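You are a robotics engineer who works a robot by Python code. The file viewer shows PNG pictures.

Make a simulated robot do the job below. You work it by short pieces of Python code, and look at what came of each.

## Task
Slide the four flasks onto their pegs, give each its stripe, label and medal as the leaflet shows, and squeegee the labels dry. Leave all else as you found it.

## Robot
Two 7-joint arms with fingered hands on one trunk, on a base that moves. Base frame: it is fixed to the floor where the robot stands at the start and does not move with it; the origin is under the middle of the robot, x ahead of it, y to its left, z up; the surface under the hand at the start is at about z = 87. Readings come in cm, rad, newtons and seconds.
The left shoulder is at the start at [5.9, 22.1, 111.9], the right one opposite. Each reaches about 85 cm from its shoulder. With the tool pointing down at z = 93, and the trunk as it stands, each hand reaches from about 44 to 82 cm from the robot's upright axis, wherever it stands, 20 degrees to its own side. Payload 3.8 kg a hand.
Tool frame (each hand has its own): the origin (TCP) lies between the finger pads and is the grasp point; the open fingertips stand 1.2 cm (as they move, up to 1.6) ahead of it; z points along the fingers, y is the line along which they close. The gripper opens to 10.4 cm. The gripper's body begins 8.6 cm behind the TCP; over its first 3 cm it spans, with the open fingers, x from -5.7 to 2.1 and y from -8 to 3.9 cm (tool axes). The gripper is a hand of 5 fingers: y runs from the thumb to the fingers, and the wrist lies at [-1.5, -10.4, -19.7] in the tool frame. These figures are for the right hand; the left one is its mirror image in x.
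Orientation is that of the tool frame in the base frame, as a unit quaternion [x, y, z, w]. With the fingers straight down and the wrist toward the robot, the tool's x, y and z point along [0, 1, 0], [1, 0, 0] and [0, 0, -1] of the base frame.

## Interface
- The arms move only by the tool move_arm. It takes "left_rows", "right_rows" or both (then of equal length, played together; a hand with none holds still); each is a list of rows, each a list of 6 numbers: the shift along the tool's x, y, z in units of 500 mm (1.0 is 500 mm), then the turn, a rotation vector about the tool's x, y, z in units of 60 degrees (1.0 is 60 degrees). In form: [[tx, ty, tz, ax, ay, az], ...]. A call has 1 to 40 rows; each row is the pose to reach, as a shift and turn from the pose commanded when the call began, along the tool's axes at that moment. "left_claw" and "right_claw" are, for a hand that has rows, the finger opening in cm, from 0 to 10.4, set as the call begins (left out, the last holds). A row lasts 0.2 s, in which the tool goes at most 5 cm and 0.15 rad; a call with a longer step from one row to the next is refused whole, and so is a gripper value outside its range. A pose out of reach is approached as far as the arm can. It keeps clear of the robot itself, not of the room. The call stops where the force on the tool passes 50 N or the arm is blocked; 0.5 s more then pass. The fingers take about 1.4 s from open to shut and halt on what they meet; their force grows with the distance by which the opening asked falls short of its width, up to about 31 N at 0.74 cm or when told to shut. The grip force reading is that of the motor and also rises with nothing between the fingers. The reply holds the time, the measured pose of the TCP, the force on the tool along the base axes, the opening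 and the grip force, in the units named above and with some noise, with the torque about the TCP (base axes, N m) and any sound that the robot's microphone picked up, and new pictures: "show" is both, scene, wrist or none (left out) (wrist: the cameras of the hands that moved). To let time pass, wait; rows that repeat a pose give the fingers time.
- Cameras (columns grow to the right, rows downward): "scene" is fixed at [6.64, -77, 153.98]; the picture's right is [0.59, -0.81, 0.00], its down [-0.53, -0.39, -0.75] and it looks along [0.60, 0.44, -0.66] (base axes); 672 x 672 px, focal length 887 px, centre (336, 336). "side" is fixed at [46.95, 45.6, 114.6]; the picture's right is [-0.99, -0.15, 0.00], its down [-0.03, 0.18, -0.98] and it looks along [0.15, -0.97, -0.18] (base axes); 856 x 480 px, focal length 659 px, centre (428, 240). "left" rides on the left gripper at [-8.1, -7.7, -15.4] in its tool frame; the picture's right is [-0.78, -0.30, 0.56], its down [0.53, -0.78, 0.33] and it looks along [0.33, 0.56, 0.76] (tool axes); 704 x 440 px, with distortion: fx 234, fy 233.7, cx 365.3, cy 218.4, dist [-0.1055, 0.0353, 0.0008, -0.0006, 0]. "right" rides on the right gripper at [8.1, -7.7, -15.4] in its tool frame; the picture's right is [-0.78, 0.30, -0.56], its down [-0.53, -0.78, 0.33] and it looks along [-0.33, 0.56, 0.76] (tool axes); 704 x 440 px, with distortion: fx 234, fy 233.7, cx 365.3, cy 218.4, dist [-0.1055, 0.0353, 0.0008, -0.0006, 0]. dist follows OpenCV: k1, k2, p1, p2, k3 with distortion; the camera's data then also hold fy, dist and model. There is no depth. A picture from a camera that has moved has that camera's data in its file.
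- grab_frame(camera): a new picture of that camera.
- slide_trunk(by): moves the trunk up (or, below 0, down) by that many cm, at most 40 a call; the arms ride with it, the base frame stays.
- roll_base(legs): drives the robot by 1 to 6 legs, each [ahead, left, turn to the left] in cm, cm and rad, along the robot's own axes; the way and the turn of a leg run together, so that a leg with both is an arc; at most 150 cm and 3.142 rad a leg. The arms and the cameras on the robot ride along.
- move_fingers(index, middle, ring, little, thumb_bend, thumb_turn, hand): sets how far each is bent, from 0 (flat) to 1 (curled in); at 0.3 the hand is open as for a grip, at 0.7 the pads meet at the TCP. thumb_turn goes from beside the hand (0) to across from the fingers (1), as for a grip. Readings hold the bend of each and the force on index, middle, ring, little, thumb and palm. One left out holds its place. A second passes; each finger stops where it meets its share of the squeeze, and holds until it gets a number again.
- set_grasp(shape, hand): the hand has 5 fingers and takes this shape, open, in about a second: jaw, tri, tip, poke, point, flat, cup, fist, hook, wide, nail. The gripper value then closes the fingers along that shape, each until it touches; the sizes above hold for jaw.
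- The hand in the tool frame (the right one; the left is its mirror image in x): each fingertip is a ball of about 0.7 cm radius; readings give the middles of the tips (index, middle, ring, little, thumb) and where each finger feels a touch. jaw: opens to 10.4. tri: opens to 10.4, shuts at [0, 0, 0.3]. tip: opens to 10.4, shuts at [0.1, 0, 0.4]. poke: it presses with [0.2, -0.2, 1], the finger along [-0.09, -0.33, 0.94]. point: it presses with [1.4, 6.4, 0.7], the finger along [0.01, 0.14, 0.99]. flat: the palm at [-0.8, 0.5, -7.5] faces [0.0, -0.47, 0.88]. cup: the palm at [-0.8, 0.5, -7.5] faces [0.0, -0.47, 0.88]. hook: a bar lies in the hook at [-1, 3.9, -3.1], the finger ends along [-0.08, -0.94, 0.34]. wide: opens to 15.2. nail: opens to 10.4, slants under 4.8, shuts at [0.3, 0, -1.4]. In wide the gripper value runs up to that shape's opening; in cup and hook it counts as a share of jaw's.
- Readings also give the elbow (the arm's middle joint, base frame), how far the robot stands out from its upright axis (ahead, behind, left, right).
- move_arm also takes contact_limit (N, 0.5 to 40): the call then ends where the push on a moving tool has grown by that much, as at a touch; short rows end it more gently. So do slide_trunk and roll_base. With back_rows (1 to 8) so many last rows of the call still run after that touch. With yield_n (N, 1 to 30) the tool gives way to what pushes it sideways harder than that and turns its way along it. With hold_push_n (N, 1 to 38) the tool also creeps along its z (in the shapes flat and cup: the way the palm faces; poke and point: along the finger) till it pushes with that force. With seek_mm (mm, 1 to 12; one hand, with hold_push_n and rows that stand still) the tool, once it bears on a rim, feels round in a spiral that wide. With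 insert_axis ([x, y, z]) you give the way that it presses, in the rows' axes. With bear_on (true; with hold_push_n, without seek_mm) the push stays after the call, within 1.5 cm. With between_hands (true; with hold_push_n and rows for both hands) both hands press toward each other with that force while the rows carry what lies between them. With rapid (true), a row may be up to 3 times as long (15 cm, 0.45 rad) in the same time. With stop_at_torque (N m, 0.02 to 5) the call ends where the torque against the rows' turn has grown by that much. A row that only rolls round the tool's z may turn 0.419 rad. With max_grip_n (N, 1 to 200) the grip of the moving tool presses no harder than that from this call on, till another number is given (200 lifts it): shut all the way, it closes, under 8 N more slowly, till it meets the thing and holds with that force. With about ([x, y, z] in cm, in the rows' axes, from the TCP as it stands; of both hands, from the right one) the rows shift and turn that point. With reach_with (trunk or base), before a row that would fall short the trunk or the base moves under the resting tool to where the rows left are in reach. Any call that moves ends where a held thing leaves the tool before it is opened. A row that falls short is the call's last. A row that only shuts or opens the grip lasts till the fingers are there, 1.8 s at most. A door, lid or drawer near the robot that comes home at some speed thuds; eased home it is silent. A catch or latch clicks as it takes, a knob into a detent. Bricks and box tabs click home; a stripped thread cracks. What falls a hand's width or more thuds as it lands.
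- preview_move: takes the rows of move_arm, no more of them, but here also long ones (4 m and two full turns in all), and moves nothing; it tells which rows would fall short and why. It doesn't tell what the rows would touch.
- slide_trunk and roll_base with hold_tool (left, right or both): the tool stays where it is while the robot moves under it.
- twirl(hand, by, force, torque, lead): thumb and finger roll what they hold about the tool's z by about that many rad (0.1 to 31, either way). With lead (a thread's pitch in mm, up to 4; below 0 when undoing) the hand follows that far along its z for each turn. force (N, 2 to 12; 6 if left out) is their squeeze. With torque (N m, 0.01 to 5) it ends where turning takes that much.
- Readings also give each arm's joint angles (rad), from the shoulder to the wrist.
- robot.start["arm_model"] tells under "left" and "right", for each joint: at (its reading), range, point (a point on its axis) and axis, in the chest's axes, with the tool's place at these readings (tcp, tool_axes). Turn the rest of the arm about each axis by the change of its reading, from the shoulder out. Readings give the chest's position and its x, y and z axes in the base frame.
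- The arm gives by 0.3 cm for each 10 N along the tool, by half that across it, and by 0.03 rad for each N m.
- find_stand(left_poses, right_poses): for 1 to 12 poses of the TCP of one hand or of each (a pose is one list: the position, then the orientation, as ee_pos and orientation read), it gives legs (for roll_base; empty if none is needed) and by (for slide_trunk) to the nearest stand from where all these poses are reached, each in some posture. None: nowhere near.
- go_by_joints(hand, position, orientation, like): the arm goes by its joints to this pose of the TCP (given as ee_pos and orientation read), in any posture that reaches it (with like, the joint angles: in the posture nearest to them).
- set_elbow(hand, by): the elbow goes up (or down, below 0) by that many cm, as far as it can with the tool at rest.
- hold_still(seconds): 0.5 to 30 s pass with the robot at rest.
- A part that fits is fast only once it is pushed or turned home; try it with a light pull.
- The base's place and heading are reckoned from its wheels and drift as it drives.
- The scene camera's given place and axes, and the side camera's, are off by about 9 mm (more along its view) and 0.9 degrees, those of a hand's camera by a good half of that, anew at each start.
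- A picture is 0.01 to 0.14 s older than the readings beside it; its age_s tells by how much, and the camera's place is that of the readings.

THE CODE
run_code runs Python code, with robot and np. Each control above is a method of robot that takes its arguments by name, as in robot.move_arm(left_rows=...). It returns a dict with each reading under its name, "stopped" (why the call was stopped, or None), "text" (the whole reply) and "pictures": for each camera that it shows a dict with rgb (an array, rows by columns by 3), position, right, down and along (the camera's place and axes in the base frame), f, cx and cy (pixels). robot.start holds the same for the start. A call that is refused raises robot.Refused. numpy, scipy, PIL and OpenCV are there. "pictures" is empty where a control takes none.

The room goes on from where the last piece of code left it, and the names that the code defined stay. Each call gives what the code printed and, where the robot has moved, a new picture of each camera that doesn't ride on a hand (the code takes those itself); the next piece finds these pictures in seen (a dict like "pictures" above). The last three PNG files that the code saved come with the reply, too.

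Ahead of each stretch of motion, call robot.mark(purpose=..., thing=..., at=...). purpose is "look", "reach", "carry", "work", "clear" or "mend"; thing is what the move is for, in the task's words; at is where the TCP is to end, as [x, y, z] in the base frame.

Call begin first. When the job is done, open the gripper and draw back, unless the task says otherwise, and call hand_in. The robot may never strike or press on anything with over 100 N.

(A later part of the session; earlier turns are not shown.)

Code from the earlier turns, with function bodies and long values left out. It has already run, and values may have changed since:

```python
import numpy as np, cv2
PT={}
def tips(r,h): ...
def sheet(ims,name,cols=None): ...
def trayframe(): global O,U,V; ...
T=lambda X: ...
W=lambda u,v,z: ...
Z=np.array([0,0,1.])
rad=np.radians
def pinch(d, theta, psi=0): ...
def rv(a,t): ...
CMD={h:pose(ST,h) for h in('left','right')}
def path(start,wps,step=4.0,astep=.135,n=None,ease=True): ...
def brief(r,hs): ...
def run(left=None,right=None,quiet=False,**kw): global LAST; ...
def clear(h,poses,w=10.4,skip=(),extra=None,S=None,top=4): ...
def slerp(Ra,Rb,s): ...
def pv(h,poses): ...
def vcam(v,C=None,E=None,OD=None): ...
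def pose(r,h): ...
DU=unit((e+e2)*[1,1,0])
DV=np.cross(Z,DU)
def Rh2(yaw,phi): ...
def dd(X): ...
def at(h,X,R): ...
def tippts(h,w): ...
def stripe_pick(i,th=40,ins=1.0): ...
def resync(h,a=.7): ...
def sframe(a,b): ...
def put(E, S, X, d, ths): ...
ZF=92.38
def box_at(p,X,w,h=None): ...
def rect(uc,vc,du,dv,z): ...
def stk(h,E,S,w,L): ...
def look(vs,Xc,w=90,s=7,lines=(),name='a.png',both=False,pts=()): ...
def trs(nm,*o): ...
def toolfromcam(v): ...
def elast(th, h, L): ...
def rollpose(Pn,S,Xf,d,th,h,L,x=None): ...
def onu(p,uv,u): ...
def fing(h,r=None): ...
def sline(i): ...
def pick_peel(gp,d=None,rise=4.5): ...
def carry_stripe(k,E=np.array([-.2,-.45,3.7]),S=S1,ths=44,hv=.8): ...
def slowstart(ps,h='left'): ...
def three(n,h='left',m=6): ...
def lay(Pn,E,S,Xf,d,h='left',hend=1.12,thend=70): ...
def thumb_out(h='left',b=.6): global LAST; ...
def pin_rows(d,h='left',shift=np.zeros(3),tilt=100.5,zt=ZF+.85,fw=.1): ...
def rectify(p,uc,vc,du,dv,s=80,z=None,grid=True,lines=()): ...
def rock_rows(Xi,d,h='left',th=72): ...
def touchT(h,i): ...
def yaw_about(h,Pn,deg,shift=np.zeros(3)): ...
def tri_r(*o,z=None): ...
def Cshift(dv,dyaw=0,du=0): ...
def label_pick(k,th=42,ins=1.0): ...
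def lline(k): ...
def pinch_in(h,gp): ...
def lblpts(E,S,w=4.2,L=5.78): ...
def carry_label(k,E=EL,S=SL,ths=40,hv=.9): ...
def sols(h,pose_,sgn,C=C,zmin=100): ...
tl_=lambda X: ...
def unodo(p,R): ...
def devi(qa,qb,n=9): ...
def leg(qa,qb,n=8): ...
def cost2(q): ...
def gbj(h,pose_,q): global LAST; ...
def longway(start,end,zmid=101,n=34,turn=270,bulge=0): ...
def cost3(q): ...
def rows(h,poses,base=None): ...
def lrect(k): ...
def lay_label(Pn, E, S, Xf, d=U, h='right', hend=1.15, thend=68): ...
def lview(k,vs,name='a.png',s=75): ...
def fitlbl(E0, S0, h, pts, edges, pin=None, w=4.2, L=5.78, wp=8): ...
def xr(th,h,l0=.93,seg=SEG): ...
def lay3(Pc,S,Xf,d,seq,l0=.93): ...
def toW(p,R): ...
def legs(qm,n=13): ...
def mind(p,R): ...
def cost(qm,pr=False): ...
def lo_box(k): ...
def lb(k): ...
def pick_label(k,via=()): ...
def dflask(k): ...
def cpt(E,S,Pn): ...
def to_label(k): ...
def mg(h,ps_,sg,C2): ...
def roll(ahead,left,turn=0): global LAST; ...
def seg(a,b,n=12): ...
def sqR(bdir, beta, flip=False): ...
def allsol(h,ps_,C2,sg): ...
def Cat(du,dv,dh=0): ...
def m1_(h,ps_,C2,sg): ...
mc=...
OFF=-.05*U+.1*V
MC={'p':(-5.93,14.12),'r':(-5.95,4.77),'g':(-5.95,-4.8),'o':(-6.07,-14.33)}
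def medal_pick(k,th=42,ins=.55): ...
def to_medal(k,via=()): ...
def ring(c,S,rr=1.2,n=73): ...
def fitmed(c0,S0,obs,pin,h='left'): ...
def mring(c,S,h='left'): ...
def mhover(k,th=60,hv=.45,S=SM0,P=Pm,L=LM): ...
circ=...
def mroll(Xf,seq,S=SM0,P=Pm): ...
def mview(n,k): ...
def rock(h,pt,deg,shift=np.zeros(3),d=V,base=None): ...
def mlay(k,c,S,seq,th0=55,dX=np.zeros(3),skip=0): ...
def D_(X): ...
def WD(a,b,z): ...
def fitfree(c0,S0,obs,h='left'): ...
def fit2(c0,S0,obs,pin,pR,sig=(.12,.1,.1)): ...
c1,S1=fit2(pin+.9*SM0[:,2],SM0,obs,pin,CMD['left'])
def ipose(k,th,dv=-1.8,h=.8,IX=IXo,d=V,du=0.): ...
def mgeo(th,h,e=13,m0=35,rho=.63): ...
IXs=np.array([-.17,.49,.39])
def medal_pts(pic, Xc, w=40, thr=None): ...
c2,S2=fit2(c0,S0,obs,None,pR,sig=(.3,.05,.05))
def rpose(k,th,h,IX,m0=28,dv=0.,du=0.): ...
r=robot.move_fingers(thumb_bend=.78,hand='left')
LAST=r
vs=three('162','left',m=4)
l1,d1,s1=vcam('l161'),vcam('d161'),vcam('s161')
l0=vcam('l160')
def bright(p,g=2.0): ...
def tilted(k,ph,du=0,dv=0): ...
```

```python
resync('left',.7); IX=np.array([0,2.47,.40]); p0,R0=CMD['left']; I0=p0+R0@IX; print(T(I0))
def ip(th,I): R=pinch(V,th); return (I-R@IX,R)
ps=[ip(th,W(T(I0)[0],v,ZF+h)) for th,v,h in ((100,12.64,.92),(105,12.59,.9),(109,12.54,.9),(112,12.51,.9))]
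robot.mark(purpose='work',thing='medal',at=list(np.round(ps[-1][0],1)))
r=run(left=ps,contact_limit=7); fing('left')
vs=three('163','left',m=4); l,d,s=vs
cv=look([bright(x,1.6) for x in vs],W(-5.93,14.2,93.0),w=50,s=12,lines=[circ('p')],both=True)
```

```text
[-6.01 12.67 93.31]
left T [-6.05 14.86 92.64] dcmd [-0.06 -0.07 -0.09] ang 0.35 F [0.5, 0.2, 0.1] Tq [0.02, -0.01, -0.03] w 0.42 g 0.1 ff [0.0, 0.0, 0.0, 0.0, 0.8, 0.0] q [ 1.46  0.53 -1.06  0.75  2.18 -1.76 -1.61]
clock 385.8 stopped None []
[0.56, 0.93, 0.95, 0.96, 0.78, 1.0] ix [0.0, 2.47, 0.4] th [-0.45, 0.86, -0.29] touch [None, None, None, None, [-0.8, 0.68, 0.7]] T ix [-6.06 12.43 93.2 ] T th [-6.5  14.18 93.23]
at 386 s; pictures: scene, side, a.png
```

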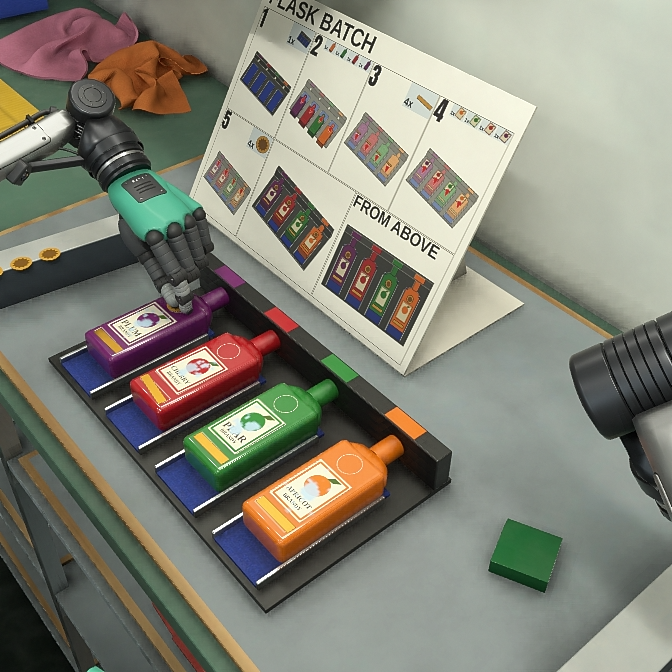

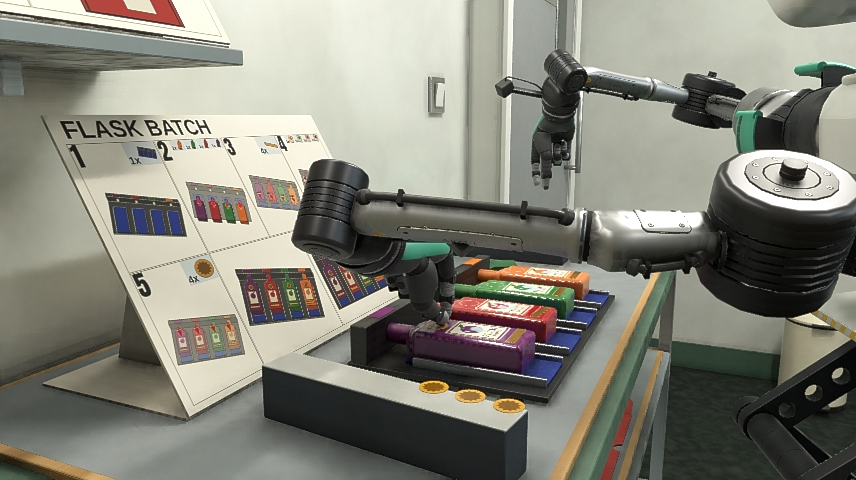

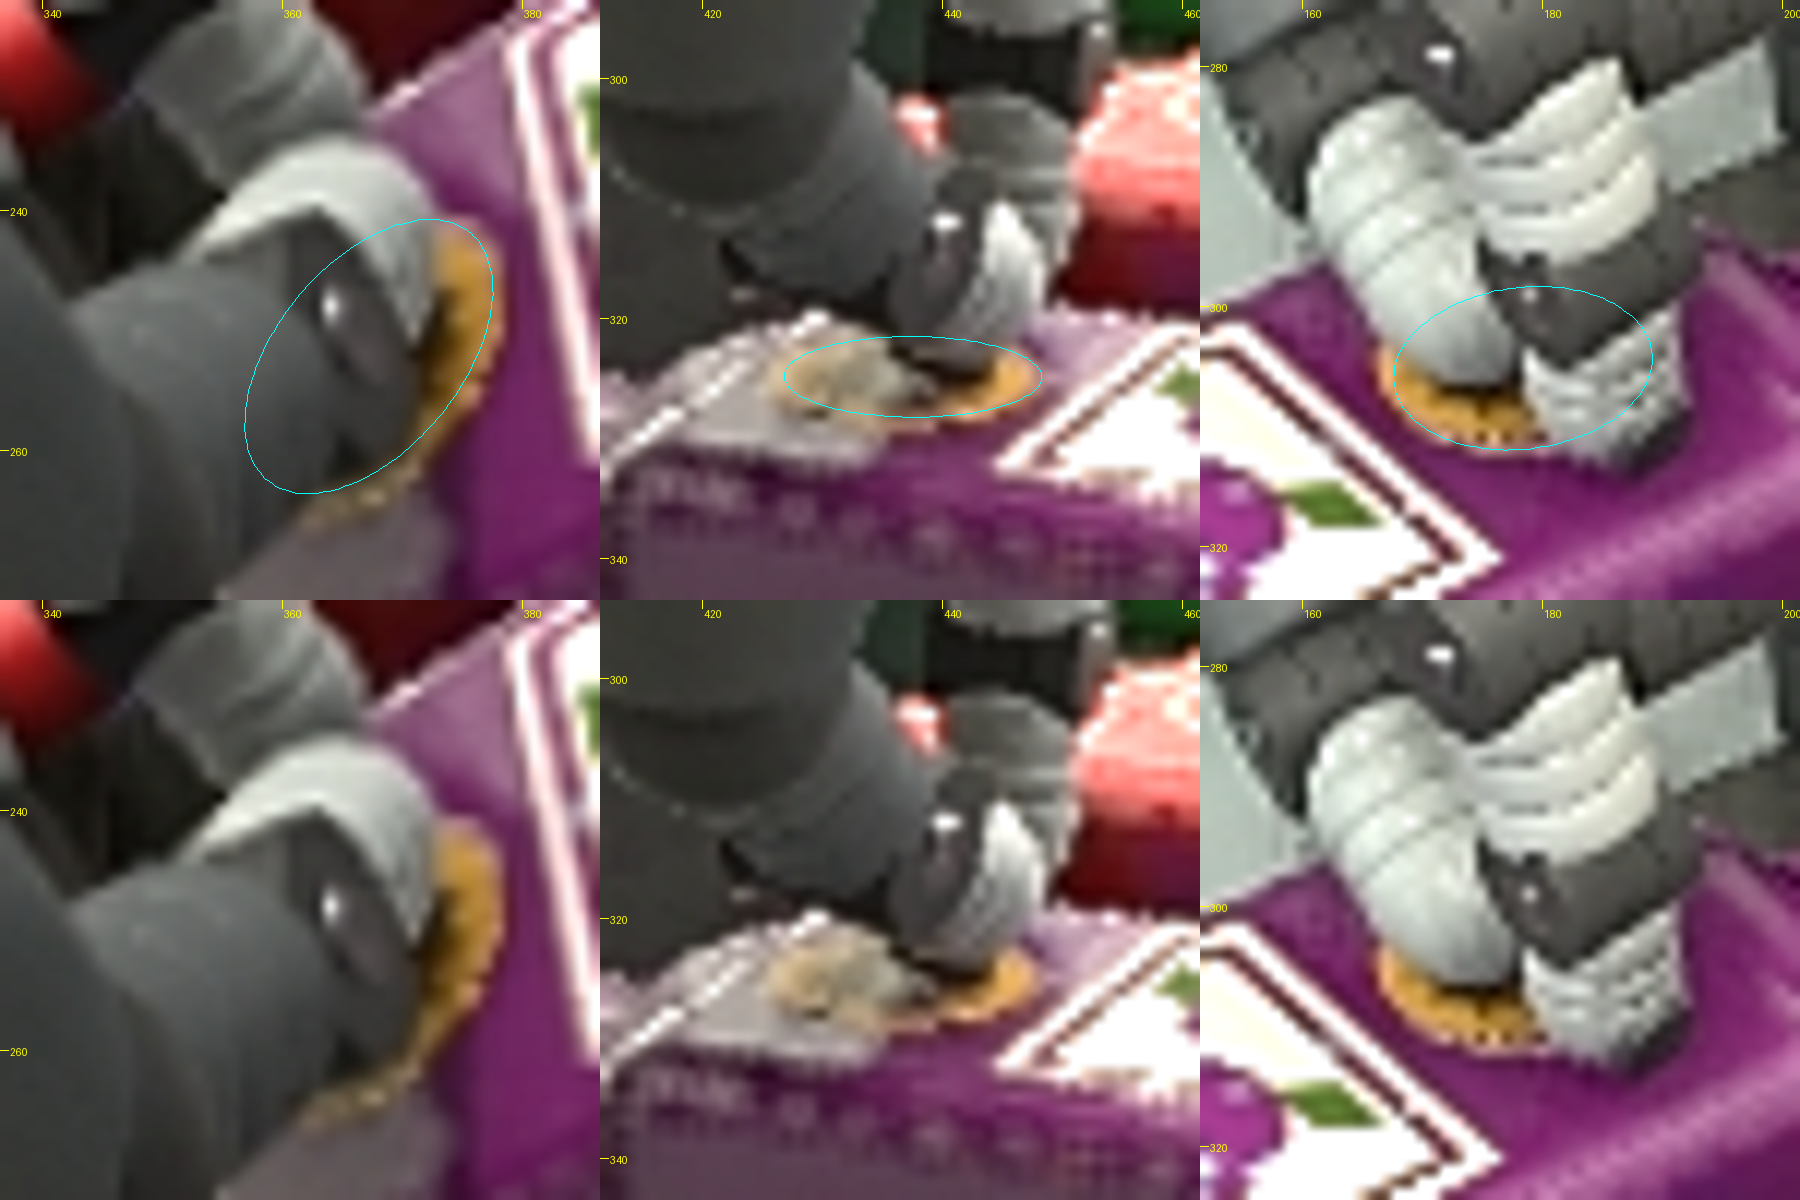

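```python
p0,R0=CMD['left']; I0=p0+R0@IX
ps=[ip(116,I0),ip(119,I0+.4*U+.02*Z),ip(119.5,I0+.8*U+.02*Z)]
robot.mark(purpose='work',thing='medal',at=list(np.round(ps[-1][0],1)))
r=run(left=ps); fing('left'); print(touchT('left',4))
ps=[ip(117,I0+.8*U+.8*Z),ip(110,I0+.6*U+2.2*Z+.8*V),ip(102,I0+3.4*Z+2.4*V)]
robot.mark(purpose='clear',thing='medal',at=list(np.round(ps[-1][0],1)))
r=run(left=ps); fing('left')
vs=three('164','left',m=4); l,d,s=vs
sheet([rectify(p,-7,14.2,8,6,100,z=ZF+.05,lines=[circ('p'),lo_box('p')]) for p in vs],'b.png')
```

```text
left T [-5.33 14.82 92.51] dcmd [-0.13 -0.    0.08] ang 0.17 F [-0.9, -0.8, 2.1] Tq [-0.03, 0.02, -0.04] w 0.29 g 0.8 ff [0.1, 0.0, 0.0, 0.0, 2.0, 0.0] q [ 1.48  0.41 -1.03  0.49  2.22 -1.85 -1.72]
clock 386.9 stopped None []
[0.56, 0.93, 0.95, 0.96, 0.79, 1.0] ix [0.0, 2.47, 0.4] th [-0.39, 0.9, -0.44] touch [None, None, None, None, [-0.59, 0.77, 0.56]] T ix [-5.34 12.48 93.38] T th [-5.72 14.26 93.34]
[-5.92 13.88 92.4 ]
left T [-5.92 17.5  96.55] dcmd [ 0.1   0.07 -0.01] ang 0.26 F [0.3, 0.5, 0.7] Tq [0.02, -0.01, -0.02] w 0.51 g 0.0 ff [0.0, 0.0, 0.1, 0.0, 0.0, 0.0] q [ 1.6   0.56 -1.15  0.79  2.1  -1.78 -1.55]
clock 388.1 stopped None []
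[0.56, 0.93, 0.95, 0.96, 0.77, 1.0] ix [0.0, 2.47, 0.4] th [-0.37, 0.69, -0.3] touch None T ix [-5.93 15.   96.66] T th [-6.3  16.89 96.98]
at 388 s; pictures: scene, side, b.png
```

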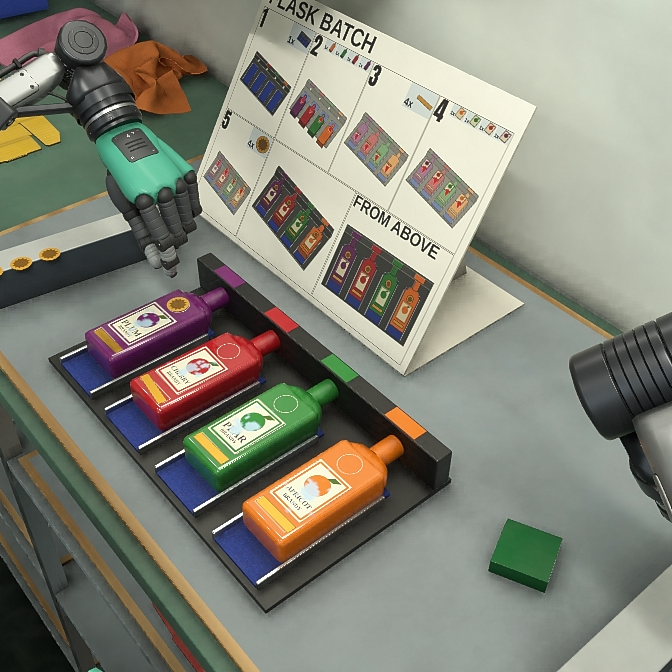

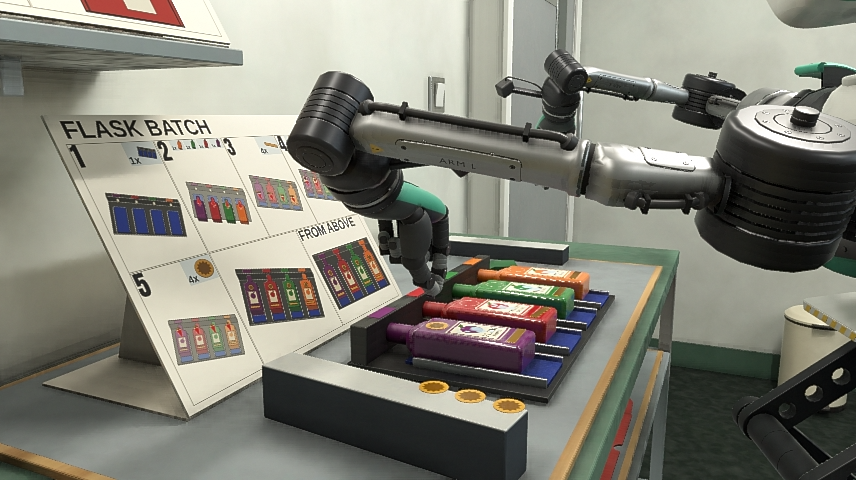

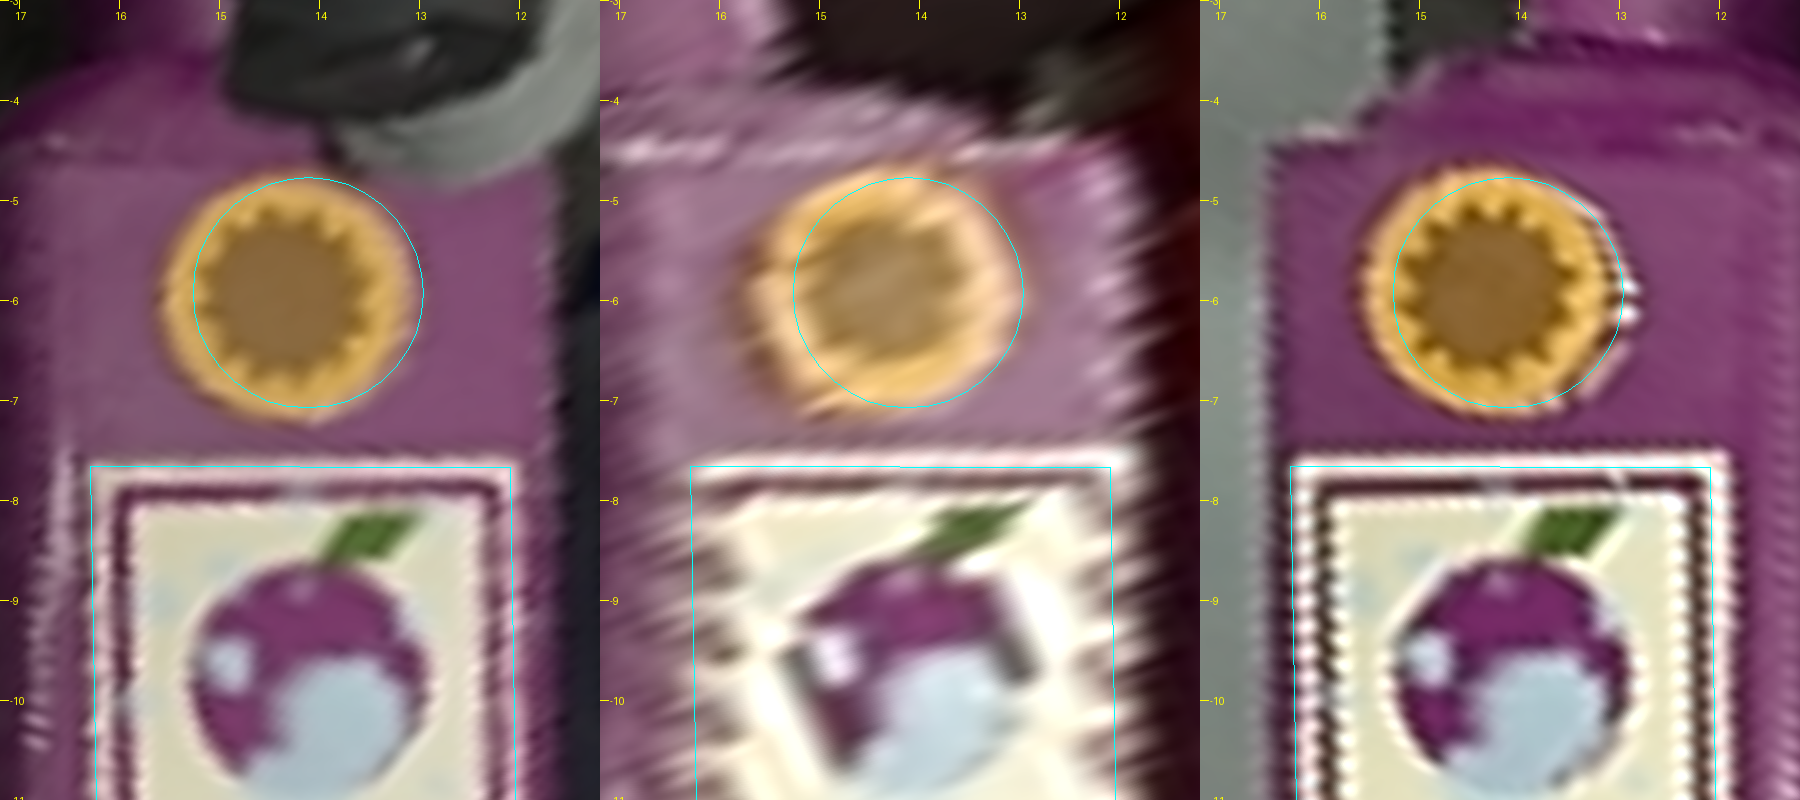

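```python
def medal_pick(k,th=36,ins=.25): return at('left',np.array([*PT[k][:2],92.97])+OFF-(1.2-ins)*DV,pinch(DV,th))
def reach_medal(k,n,via=()):
    gp=medal_pick(k); resync('left',.5); pre=(gp[0]-1.0*DV+.15*Z,gp[1]); mid=(gp[0]-2.4*DV+1.8*Z,slerp(gp[1],CMD['left'][1],.12))
    ps=path(CMD['left'],list(via)+[mid,pre,gp],step=3.4); clear('left',ps,w=2); t=pv('left',ps); print(t[:200]); assert 'every row' in t
    robot.mark(purpose='reach',thing='medal',at=list(np.round(gp[0],1)))
    r=run(left=ps,left_claw=1.6); fing('left')
    c=PT[k]+OFF; print('index rel rim',((tips(r,'left')[0]-c)@DV+1.2).round(2),'side',((tips(r,'left')[0]-c)@DU).round(2))
    vs=three(n,'left',4); ck=T(PT[k])
    sheet([rectify(p,ck[0],ck[1]-.5,6,6,100,z=93.0,lines=[mc(k)]) for p in vs]+[rectify(vcam('l152'),-9.47,29.3,6,6,100,z=93.0,lines=[mc('m1')])],'c.png',2)
    return gp
gp=reach_medal('m2','165')
```

```text
clear left 11 rows [(0.79, 'disp', 10, (-0.0, -1.7, 0.2)), (2.74, 'fp', 9, (4.3, 3.7, -7.0)), (2.89, 'table', 10, (1.1, 1.7, 0.4)), (3.37, 'tray', 9, (2.8, 3.7, -5.1))]
every row is in reach
left T [-12.9   29.49  93.13] dcmd [-0.03  0.16 -0.08] ang 0.2 F [-0.7, 0.4, 1.2] Tq [0.03, -0.01, -0.03] w 1.7 g 0.0 ff [0.1, 0.1, 0.0, 0.0, 0.0, 0.0] q [ 1.69  0.89 -1.48  1.63  1.25 -1.71 -1.31]
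clock 390.7 stopped None []
[0.63, 0.93, 0.95, 0.96, 0.64, 1.0] ix [-0.07, 1.52, 0.39] th [-0.04, -1.53, 0.27] touch None T ix [-13.04  28.93  91.67] T th [-12.8   30.6   94.21]
index rel rim -0.52 side -0.06
at 391 s; pictures: scene, side, c.png
```

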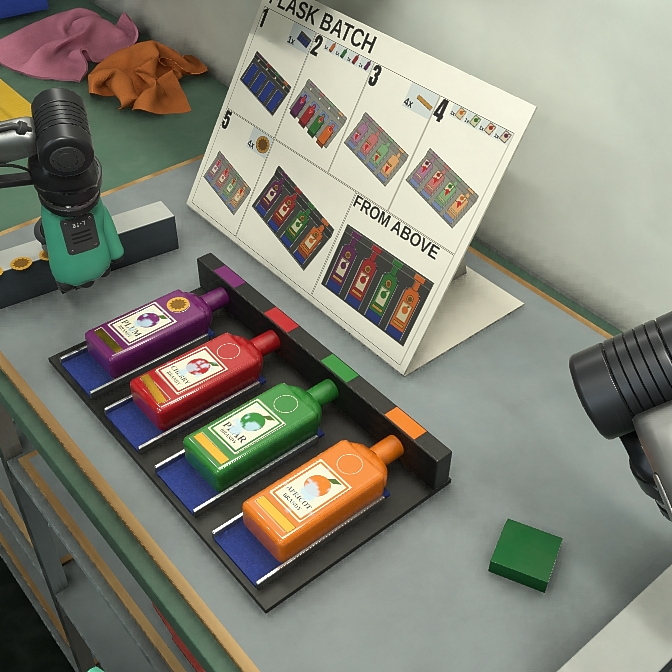

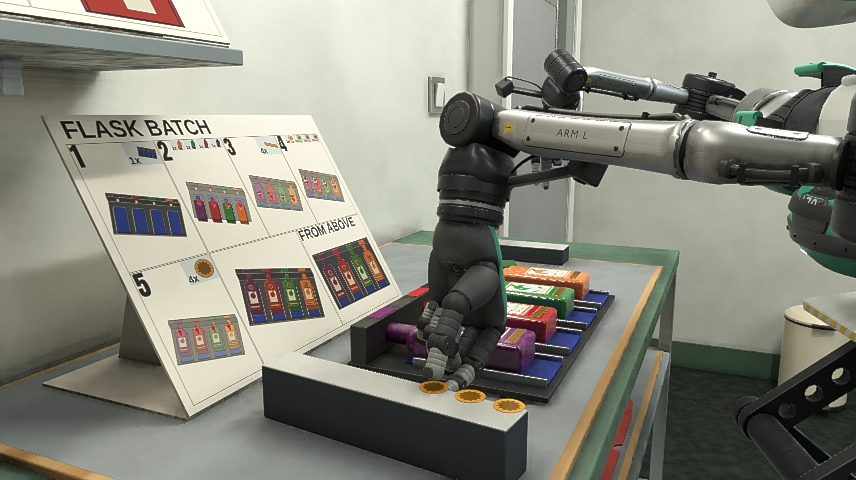

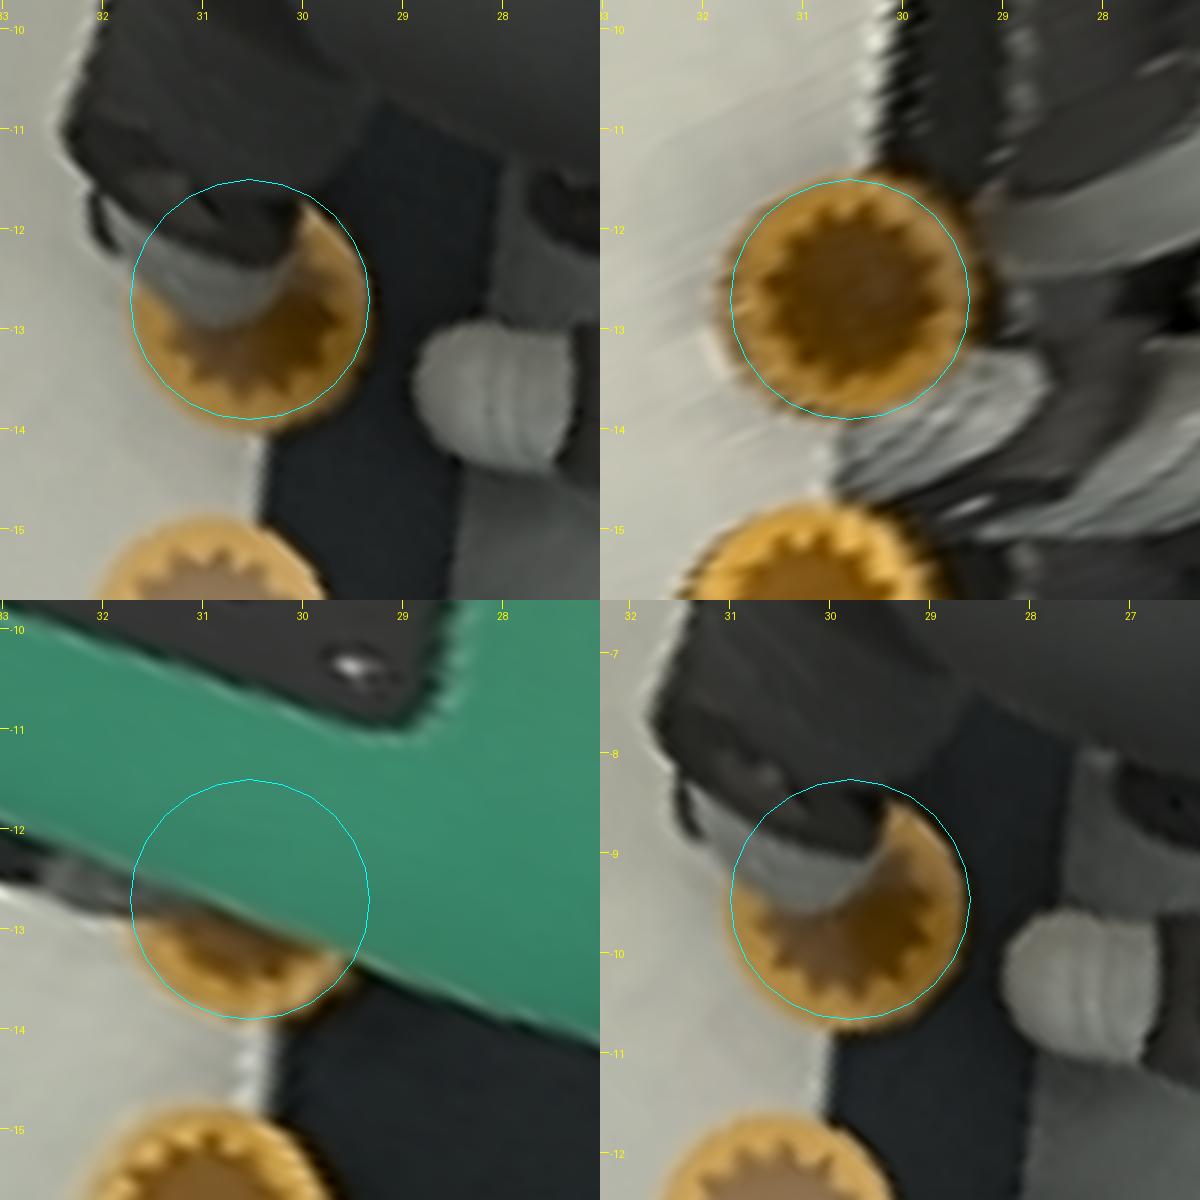

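```python
DVM=-.12
def take_medal(gp,k,n):
    robot.mark(purpose='reach',thing='medal',at=list(np.round(gp[0],1)))
    r=run(left=[gp],left_claw=0,max_grip_n=6); fing('left')
    assert r['left_finger forces'][0]>2 and r['left_finger forces'][4]>2
    p0,R0=CMD['left']; a=ipose(k,45,dv=1.2-2.06+DVM,h=1.15,IX=IXs)
    up=[(p0+h*Z+b*DV,R0) for h,b in ((.3,.03),(.8,.12),(1.5,.2))]
    m1=(p0+3.4*Z-2.0*V,R0); m2=(a[0]+2.6*Z+2.5*V,a[1]); m3=(a[0]+1.0*Z+.3*V,a[1])
    ps=up+path(up[-1],[m1,m2,m3,a],step=3.4); clear('left',ps[3:],w=0); t=pv('left',ps); print(t[:200]); assert 'every row' in t
    robot.mark(purpose='carry',thing='medal',at=list(np.round(a[0],1)))
    r=run(left=ps); fing('left')
    vs=three(n,'left',4); p,R=CMD['left']
    return vs,look(list(vs),p+R@np.array([0,0.3,1.2]),w=60,s=10,lines=[mring(c1,S1),circ(k)],both=True)
vs,cv=take_medal(gp,'r','166')
```

```text
left T [-12.89  29.46  93.18] dcmd [-0.03  0.13 -0.03] ang 0.09 F [-0.2, 0.0, 1.3] Tq [0.03, -0.02, -0.05] w 0.01 g 6.1 ff [4.3, 0.1, 0.0, 0.1, 5.8, 0.0] q [ 1.7   0.89 -1.48  1.63  1.26 -1.71 -1.31]
clock 392.1 stopped None []
[0.7, 0.95, 0.97, 0.98, 0.7, 1.0] ix [-0.1, 0.59, 0.39] th [-0.02, -0.62, 0.31] touch [[-0.16, 0.2, 0.28], None, None, None, [0.04, -0.15, 0.64]] T ix [-12.99  29.44  92.47] T th [-12.83  30.07  93.5 ]
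clear left 10 rows [(0.32, 'fr', 9, (1.1, 0.7, 0.4)), (1.11, 'nr', 9, (1.1, 0.7, 0.4)), (1.79, 'fg', 9, (1.1, 3.3, -4.6)), (1.87, 'wall', 9, (4.3, 0.7, -1.9))]
every row is in reach
left T [-5.89  3.91 94.17] dcmd [-0.07 -0.03  0.02] ang 0.36 F [0.7, 0.0, -0.4] Tq [0.0, -0.01, 0.01] w 0.01 g 5.7 ff [4.5, 0.0, 0.0, 0.0, 4.6, 0.0] q [ 1.7   0.24 -1.42  1.3   1.39 -1.79 -0.86]
clock 395.1 stopped None []
[0.7, 1.0, 1.0, 1.0, 0.7, 1.0] ix [-0.28, 0.59, 0.33] th [-0.02, -0.62, 0.31] touch [[-0.08, 0.12, 0.3], None, None, None, [-0.05, 0.07, 0.26]] T ix [-6.17  3.73 93.52] T th [-5.91  4.57 94.39]
at 395 s; pictures: scene, side, a.png
```

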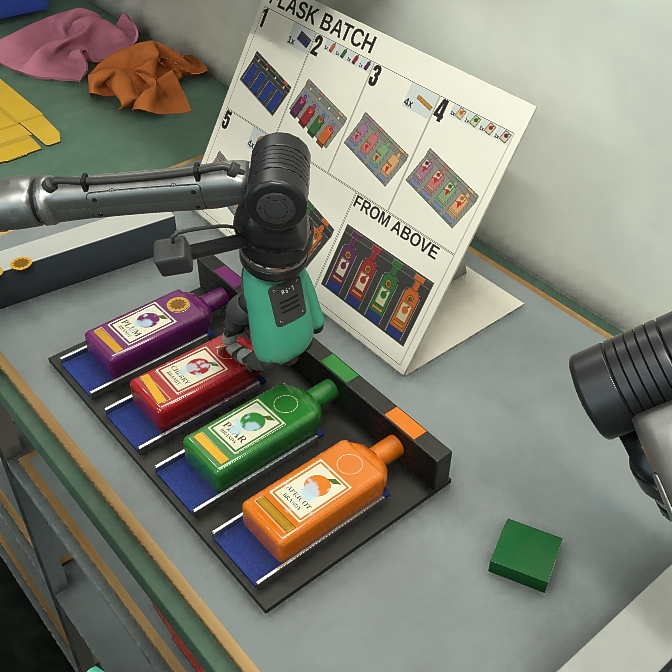

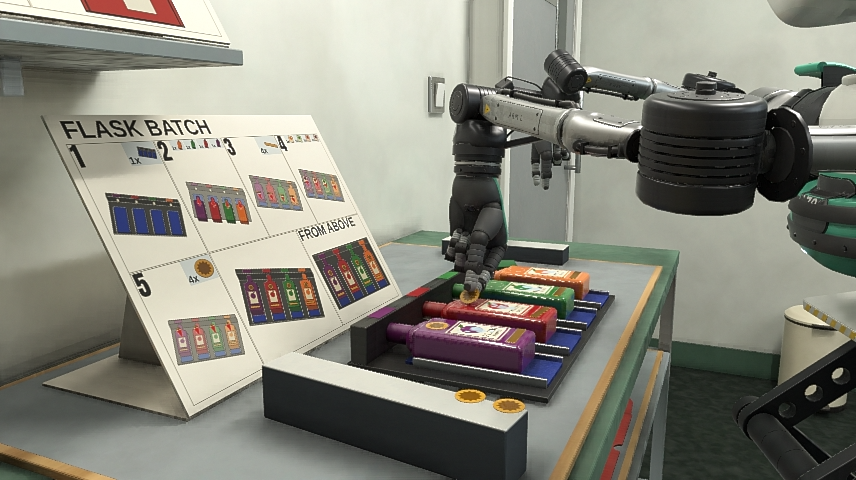

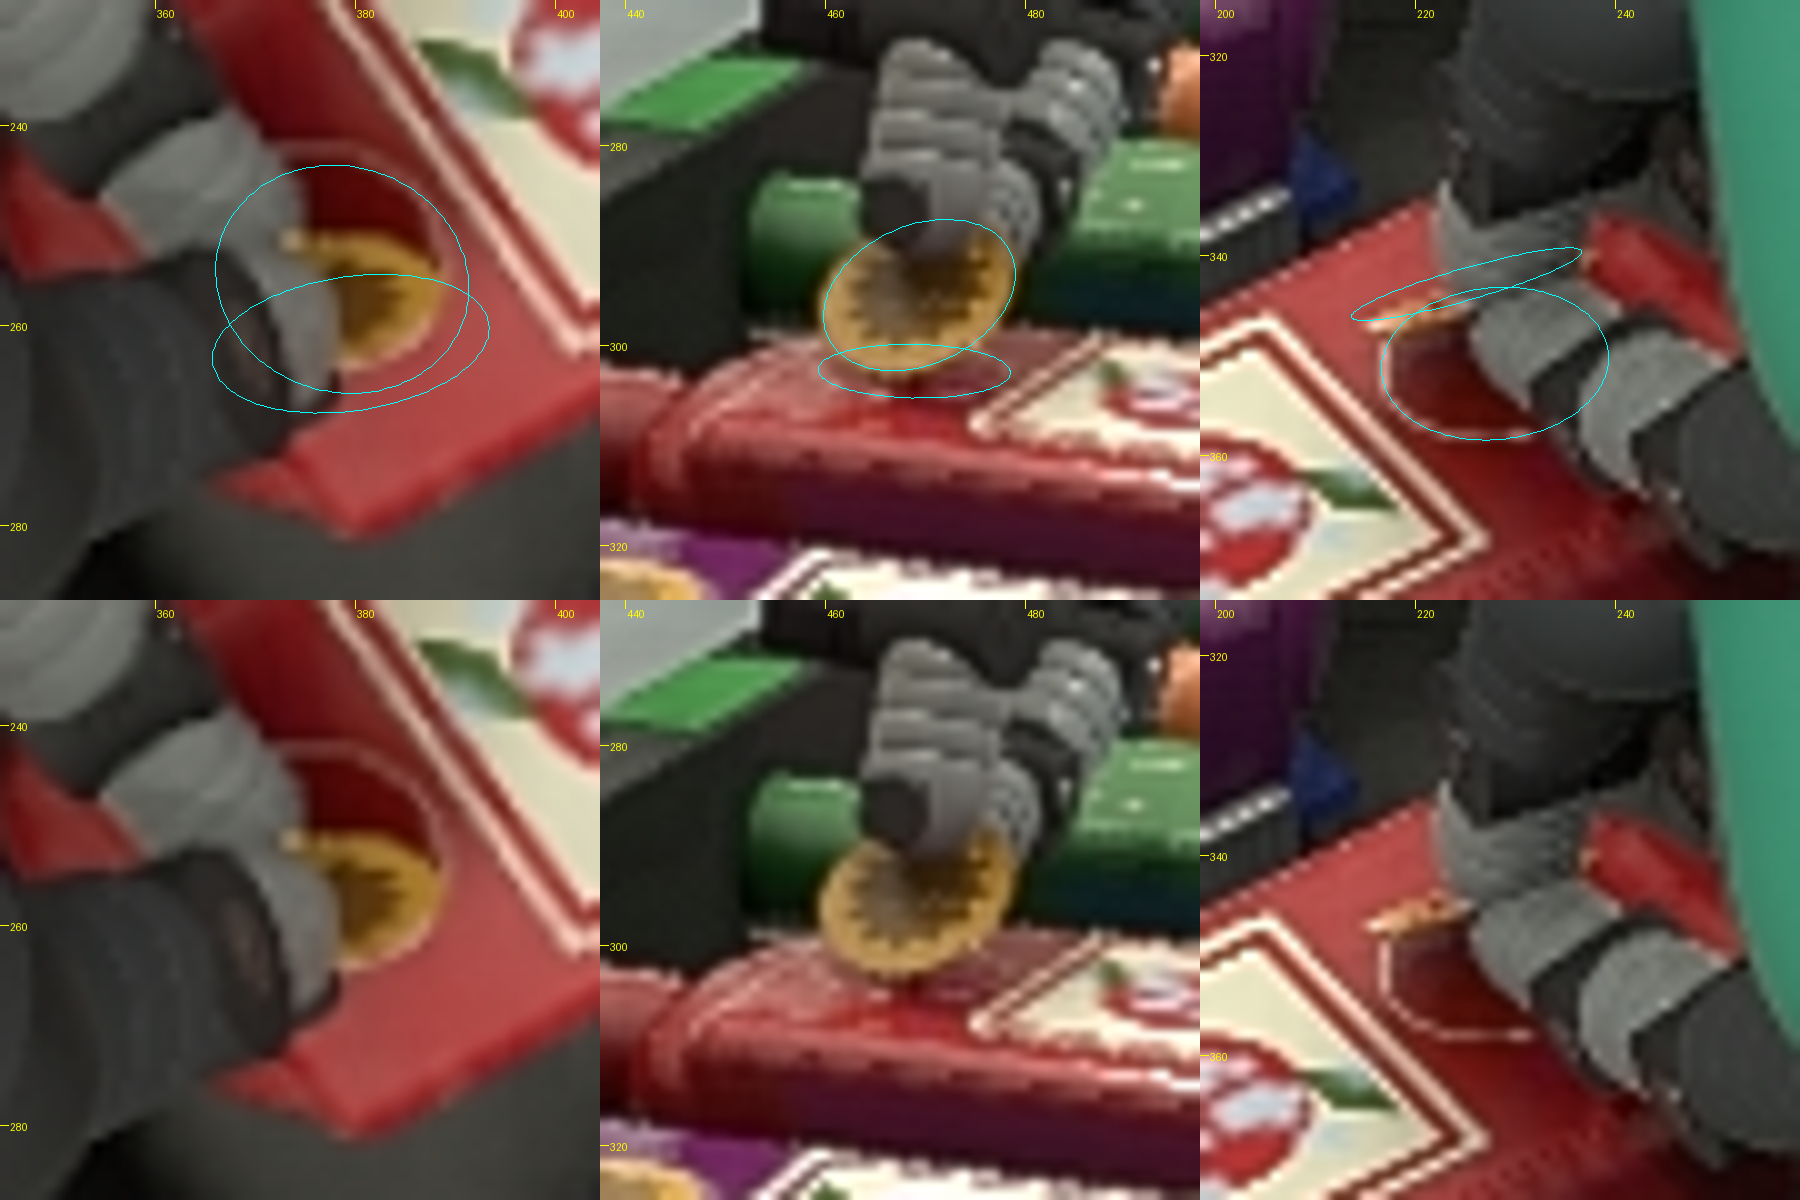

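```python
IX=np.array([0,2.45,.40])
def free_medal(k,n):
    global LAST
    b=ipose(k,48,dv=-.9+DVM,h=1.45,IX=IX); p0,R0=CMD['left']
    robot.mark(purpose='carry',thing='medal',at=list(np.round(b[0],1)))
    r=run(left=[(p0+(b[0]-p0)*f,slerp(R0,b[1],f)) for f in (.45,.85,1)],left_claw=3.7); fing('left')
    r=robot.move_fingers(thumb_bend=.78,hand='left'); LAST=r; fing('left'); print(r['left_finger forces'])
    vs=three(n,'left',4); l,d,s=vs; pR=pose(LAST,'left'); S0=sframe([0,-.39,.92],[1,0,0]); c0=np.array([0,1.83,.22])+1.1*S0[:,2]; Xc=pR[0]+pR[1]@c0
    cv=look(list(vs),Xc-.5*Z,w=60,s=10,lines=[circ(k),mring(c2,S2)],both=True); return vs,cv
vs,cv=free_medal('r','167')
```

```text
left T [-6.01  5.41 95.69] dcmd [-0.    0.01 -0.08] ang 0.33 F [-0.4, 1.3, -0.2] Tq [0.02, 0.0, 0.03] w 3.02 g 0.1 ff [0.9, 0.1, 0.1, 0.0, 0.1, 0.1] q [ 1.73  0.3  -1.4   1.31  1.45 -1.79 -0.9 ]
clock 396.2 stopped None []
[0.56, 0.97, 0.99, 1.0, 0.62, 1.0] ix [-0.04, 2.52, 0.29] th [-0.01, -2.09, 0.32] touch [[0.06, 1.9, 0.24], None, None, None, None] T ix [-6.05  3.73 93.79] T th [-6.02  7.19 96.84]
[0.49, 0.93, 0.95, 0.96, 0.77, 1.0] ix [0.07, 3.35, 0.28] th [-0.33, -0.29, 0.03] touch [[0.06, 2.81, 0.11], None, None, None, None] T ix [-5.94  3.1  93.24] T th [-6.34  5.65 95.85]
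[0.8, 0.0, 0.0, 0.0, 0.0, 0.0]
at 398 s; pictures: scene, side, a.png
```

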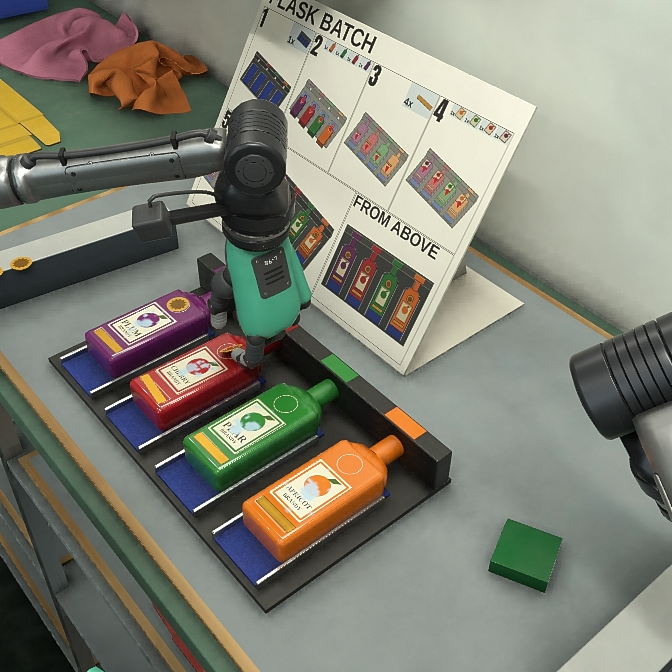

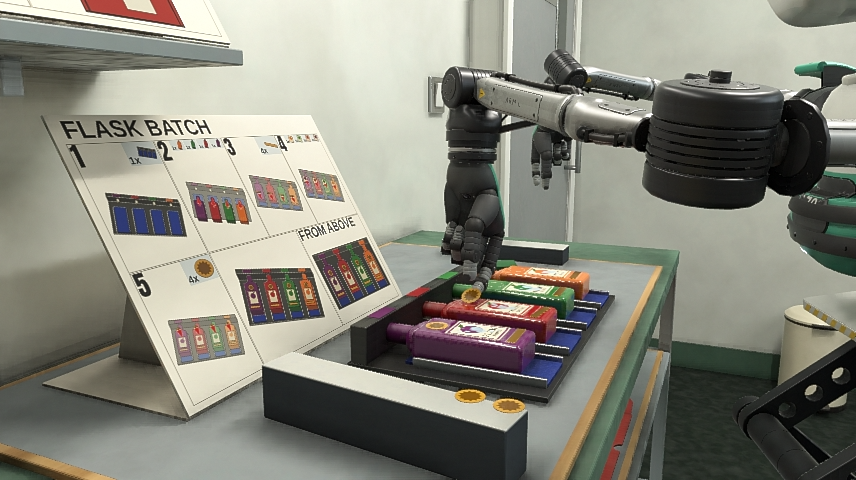

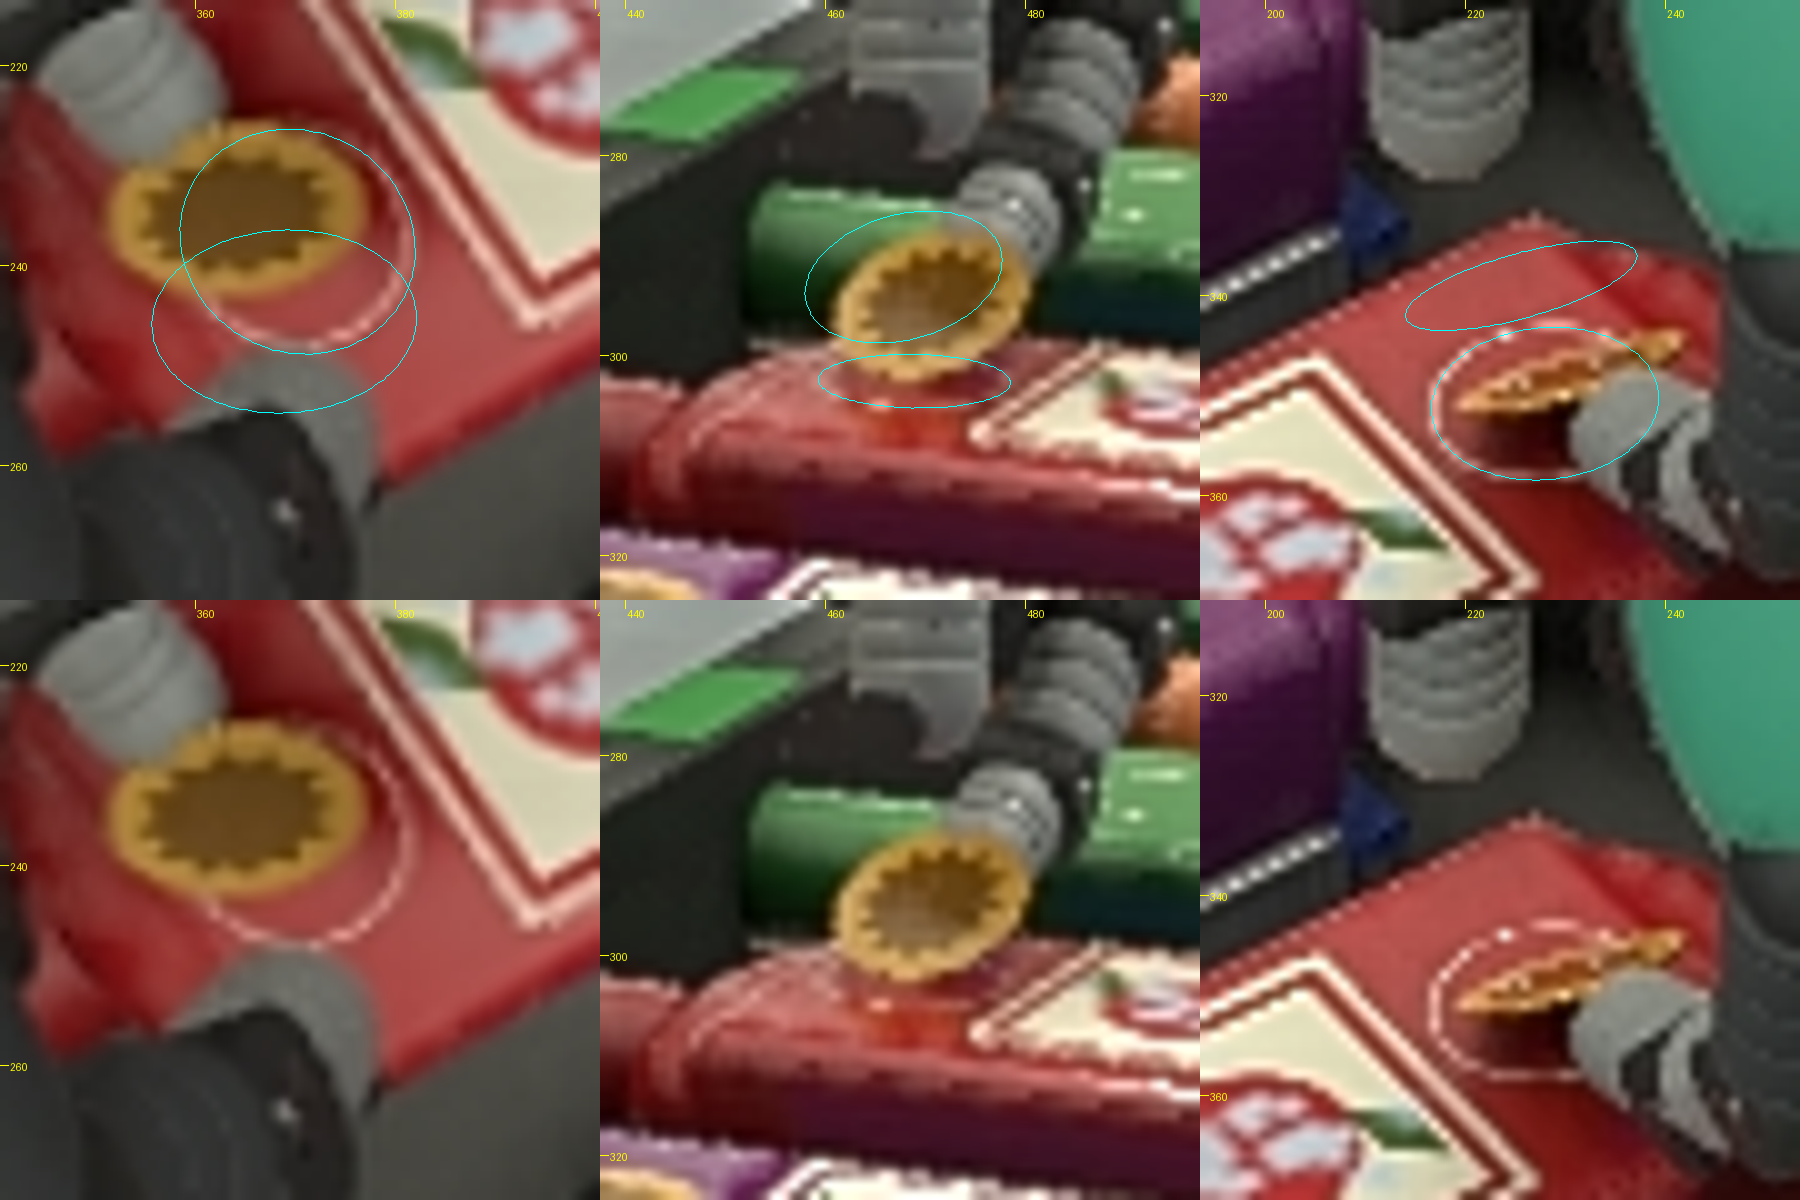

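```python
r=robot.move_fingers(index=.56,thumb_bend=.78,hand='left'); LAST=r; fing('left'); print(r['left_finger forces'])
vs=three('168','left',4); l,d,s=vs; pR=pose(LAST,'left'); Xc=pR[0]+pR[1]@c2
cv=look(list(vs),Xc-.5*Z,w=60,s=10,lines=[circ('r'),mring(c2,S2)],both=True)
```

```text
[0.51, 0.93, 0.95, 0.96, 0.78, 1.0] ix [-0.23, 3.15, 0.37] th [-0.53, 0.7, -0.29] touch [[-0.06, 2.71, 0.17], None, None, None, None] T ix [-6.24  3.31 93.29] T th [-6.54  4.7  95.42]
[0.9, 0.0, 0.1, 0.0, 0.0, 0.0]
at 399 s; pictures: scene, side, a.png
```

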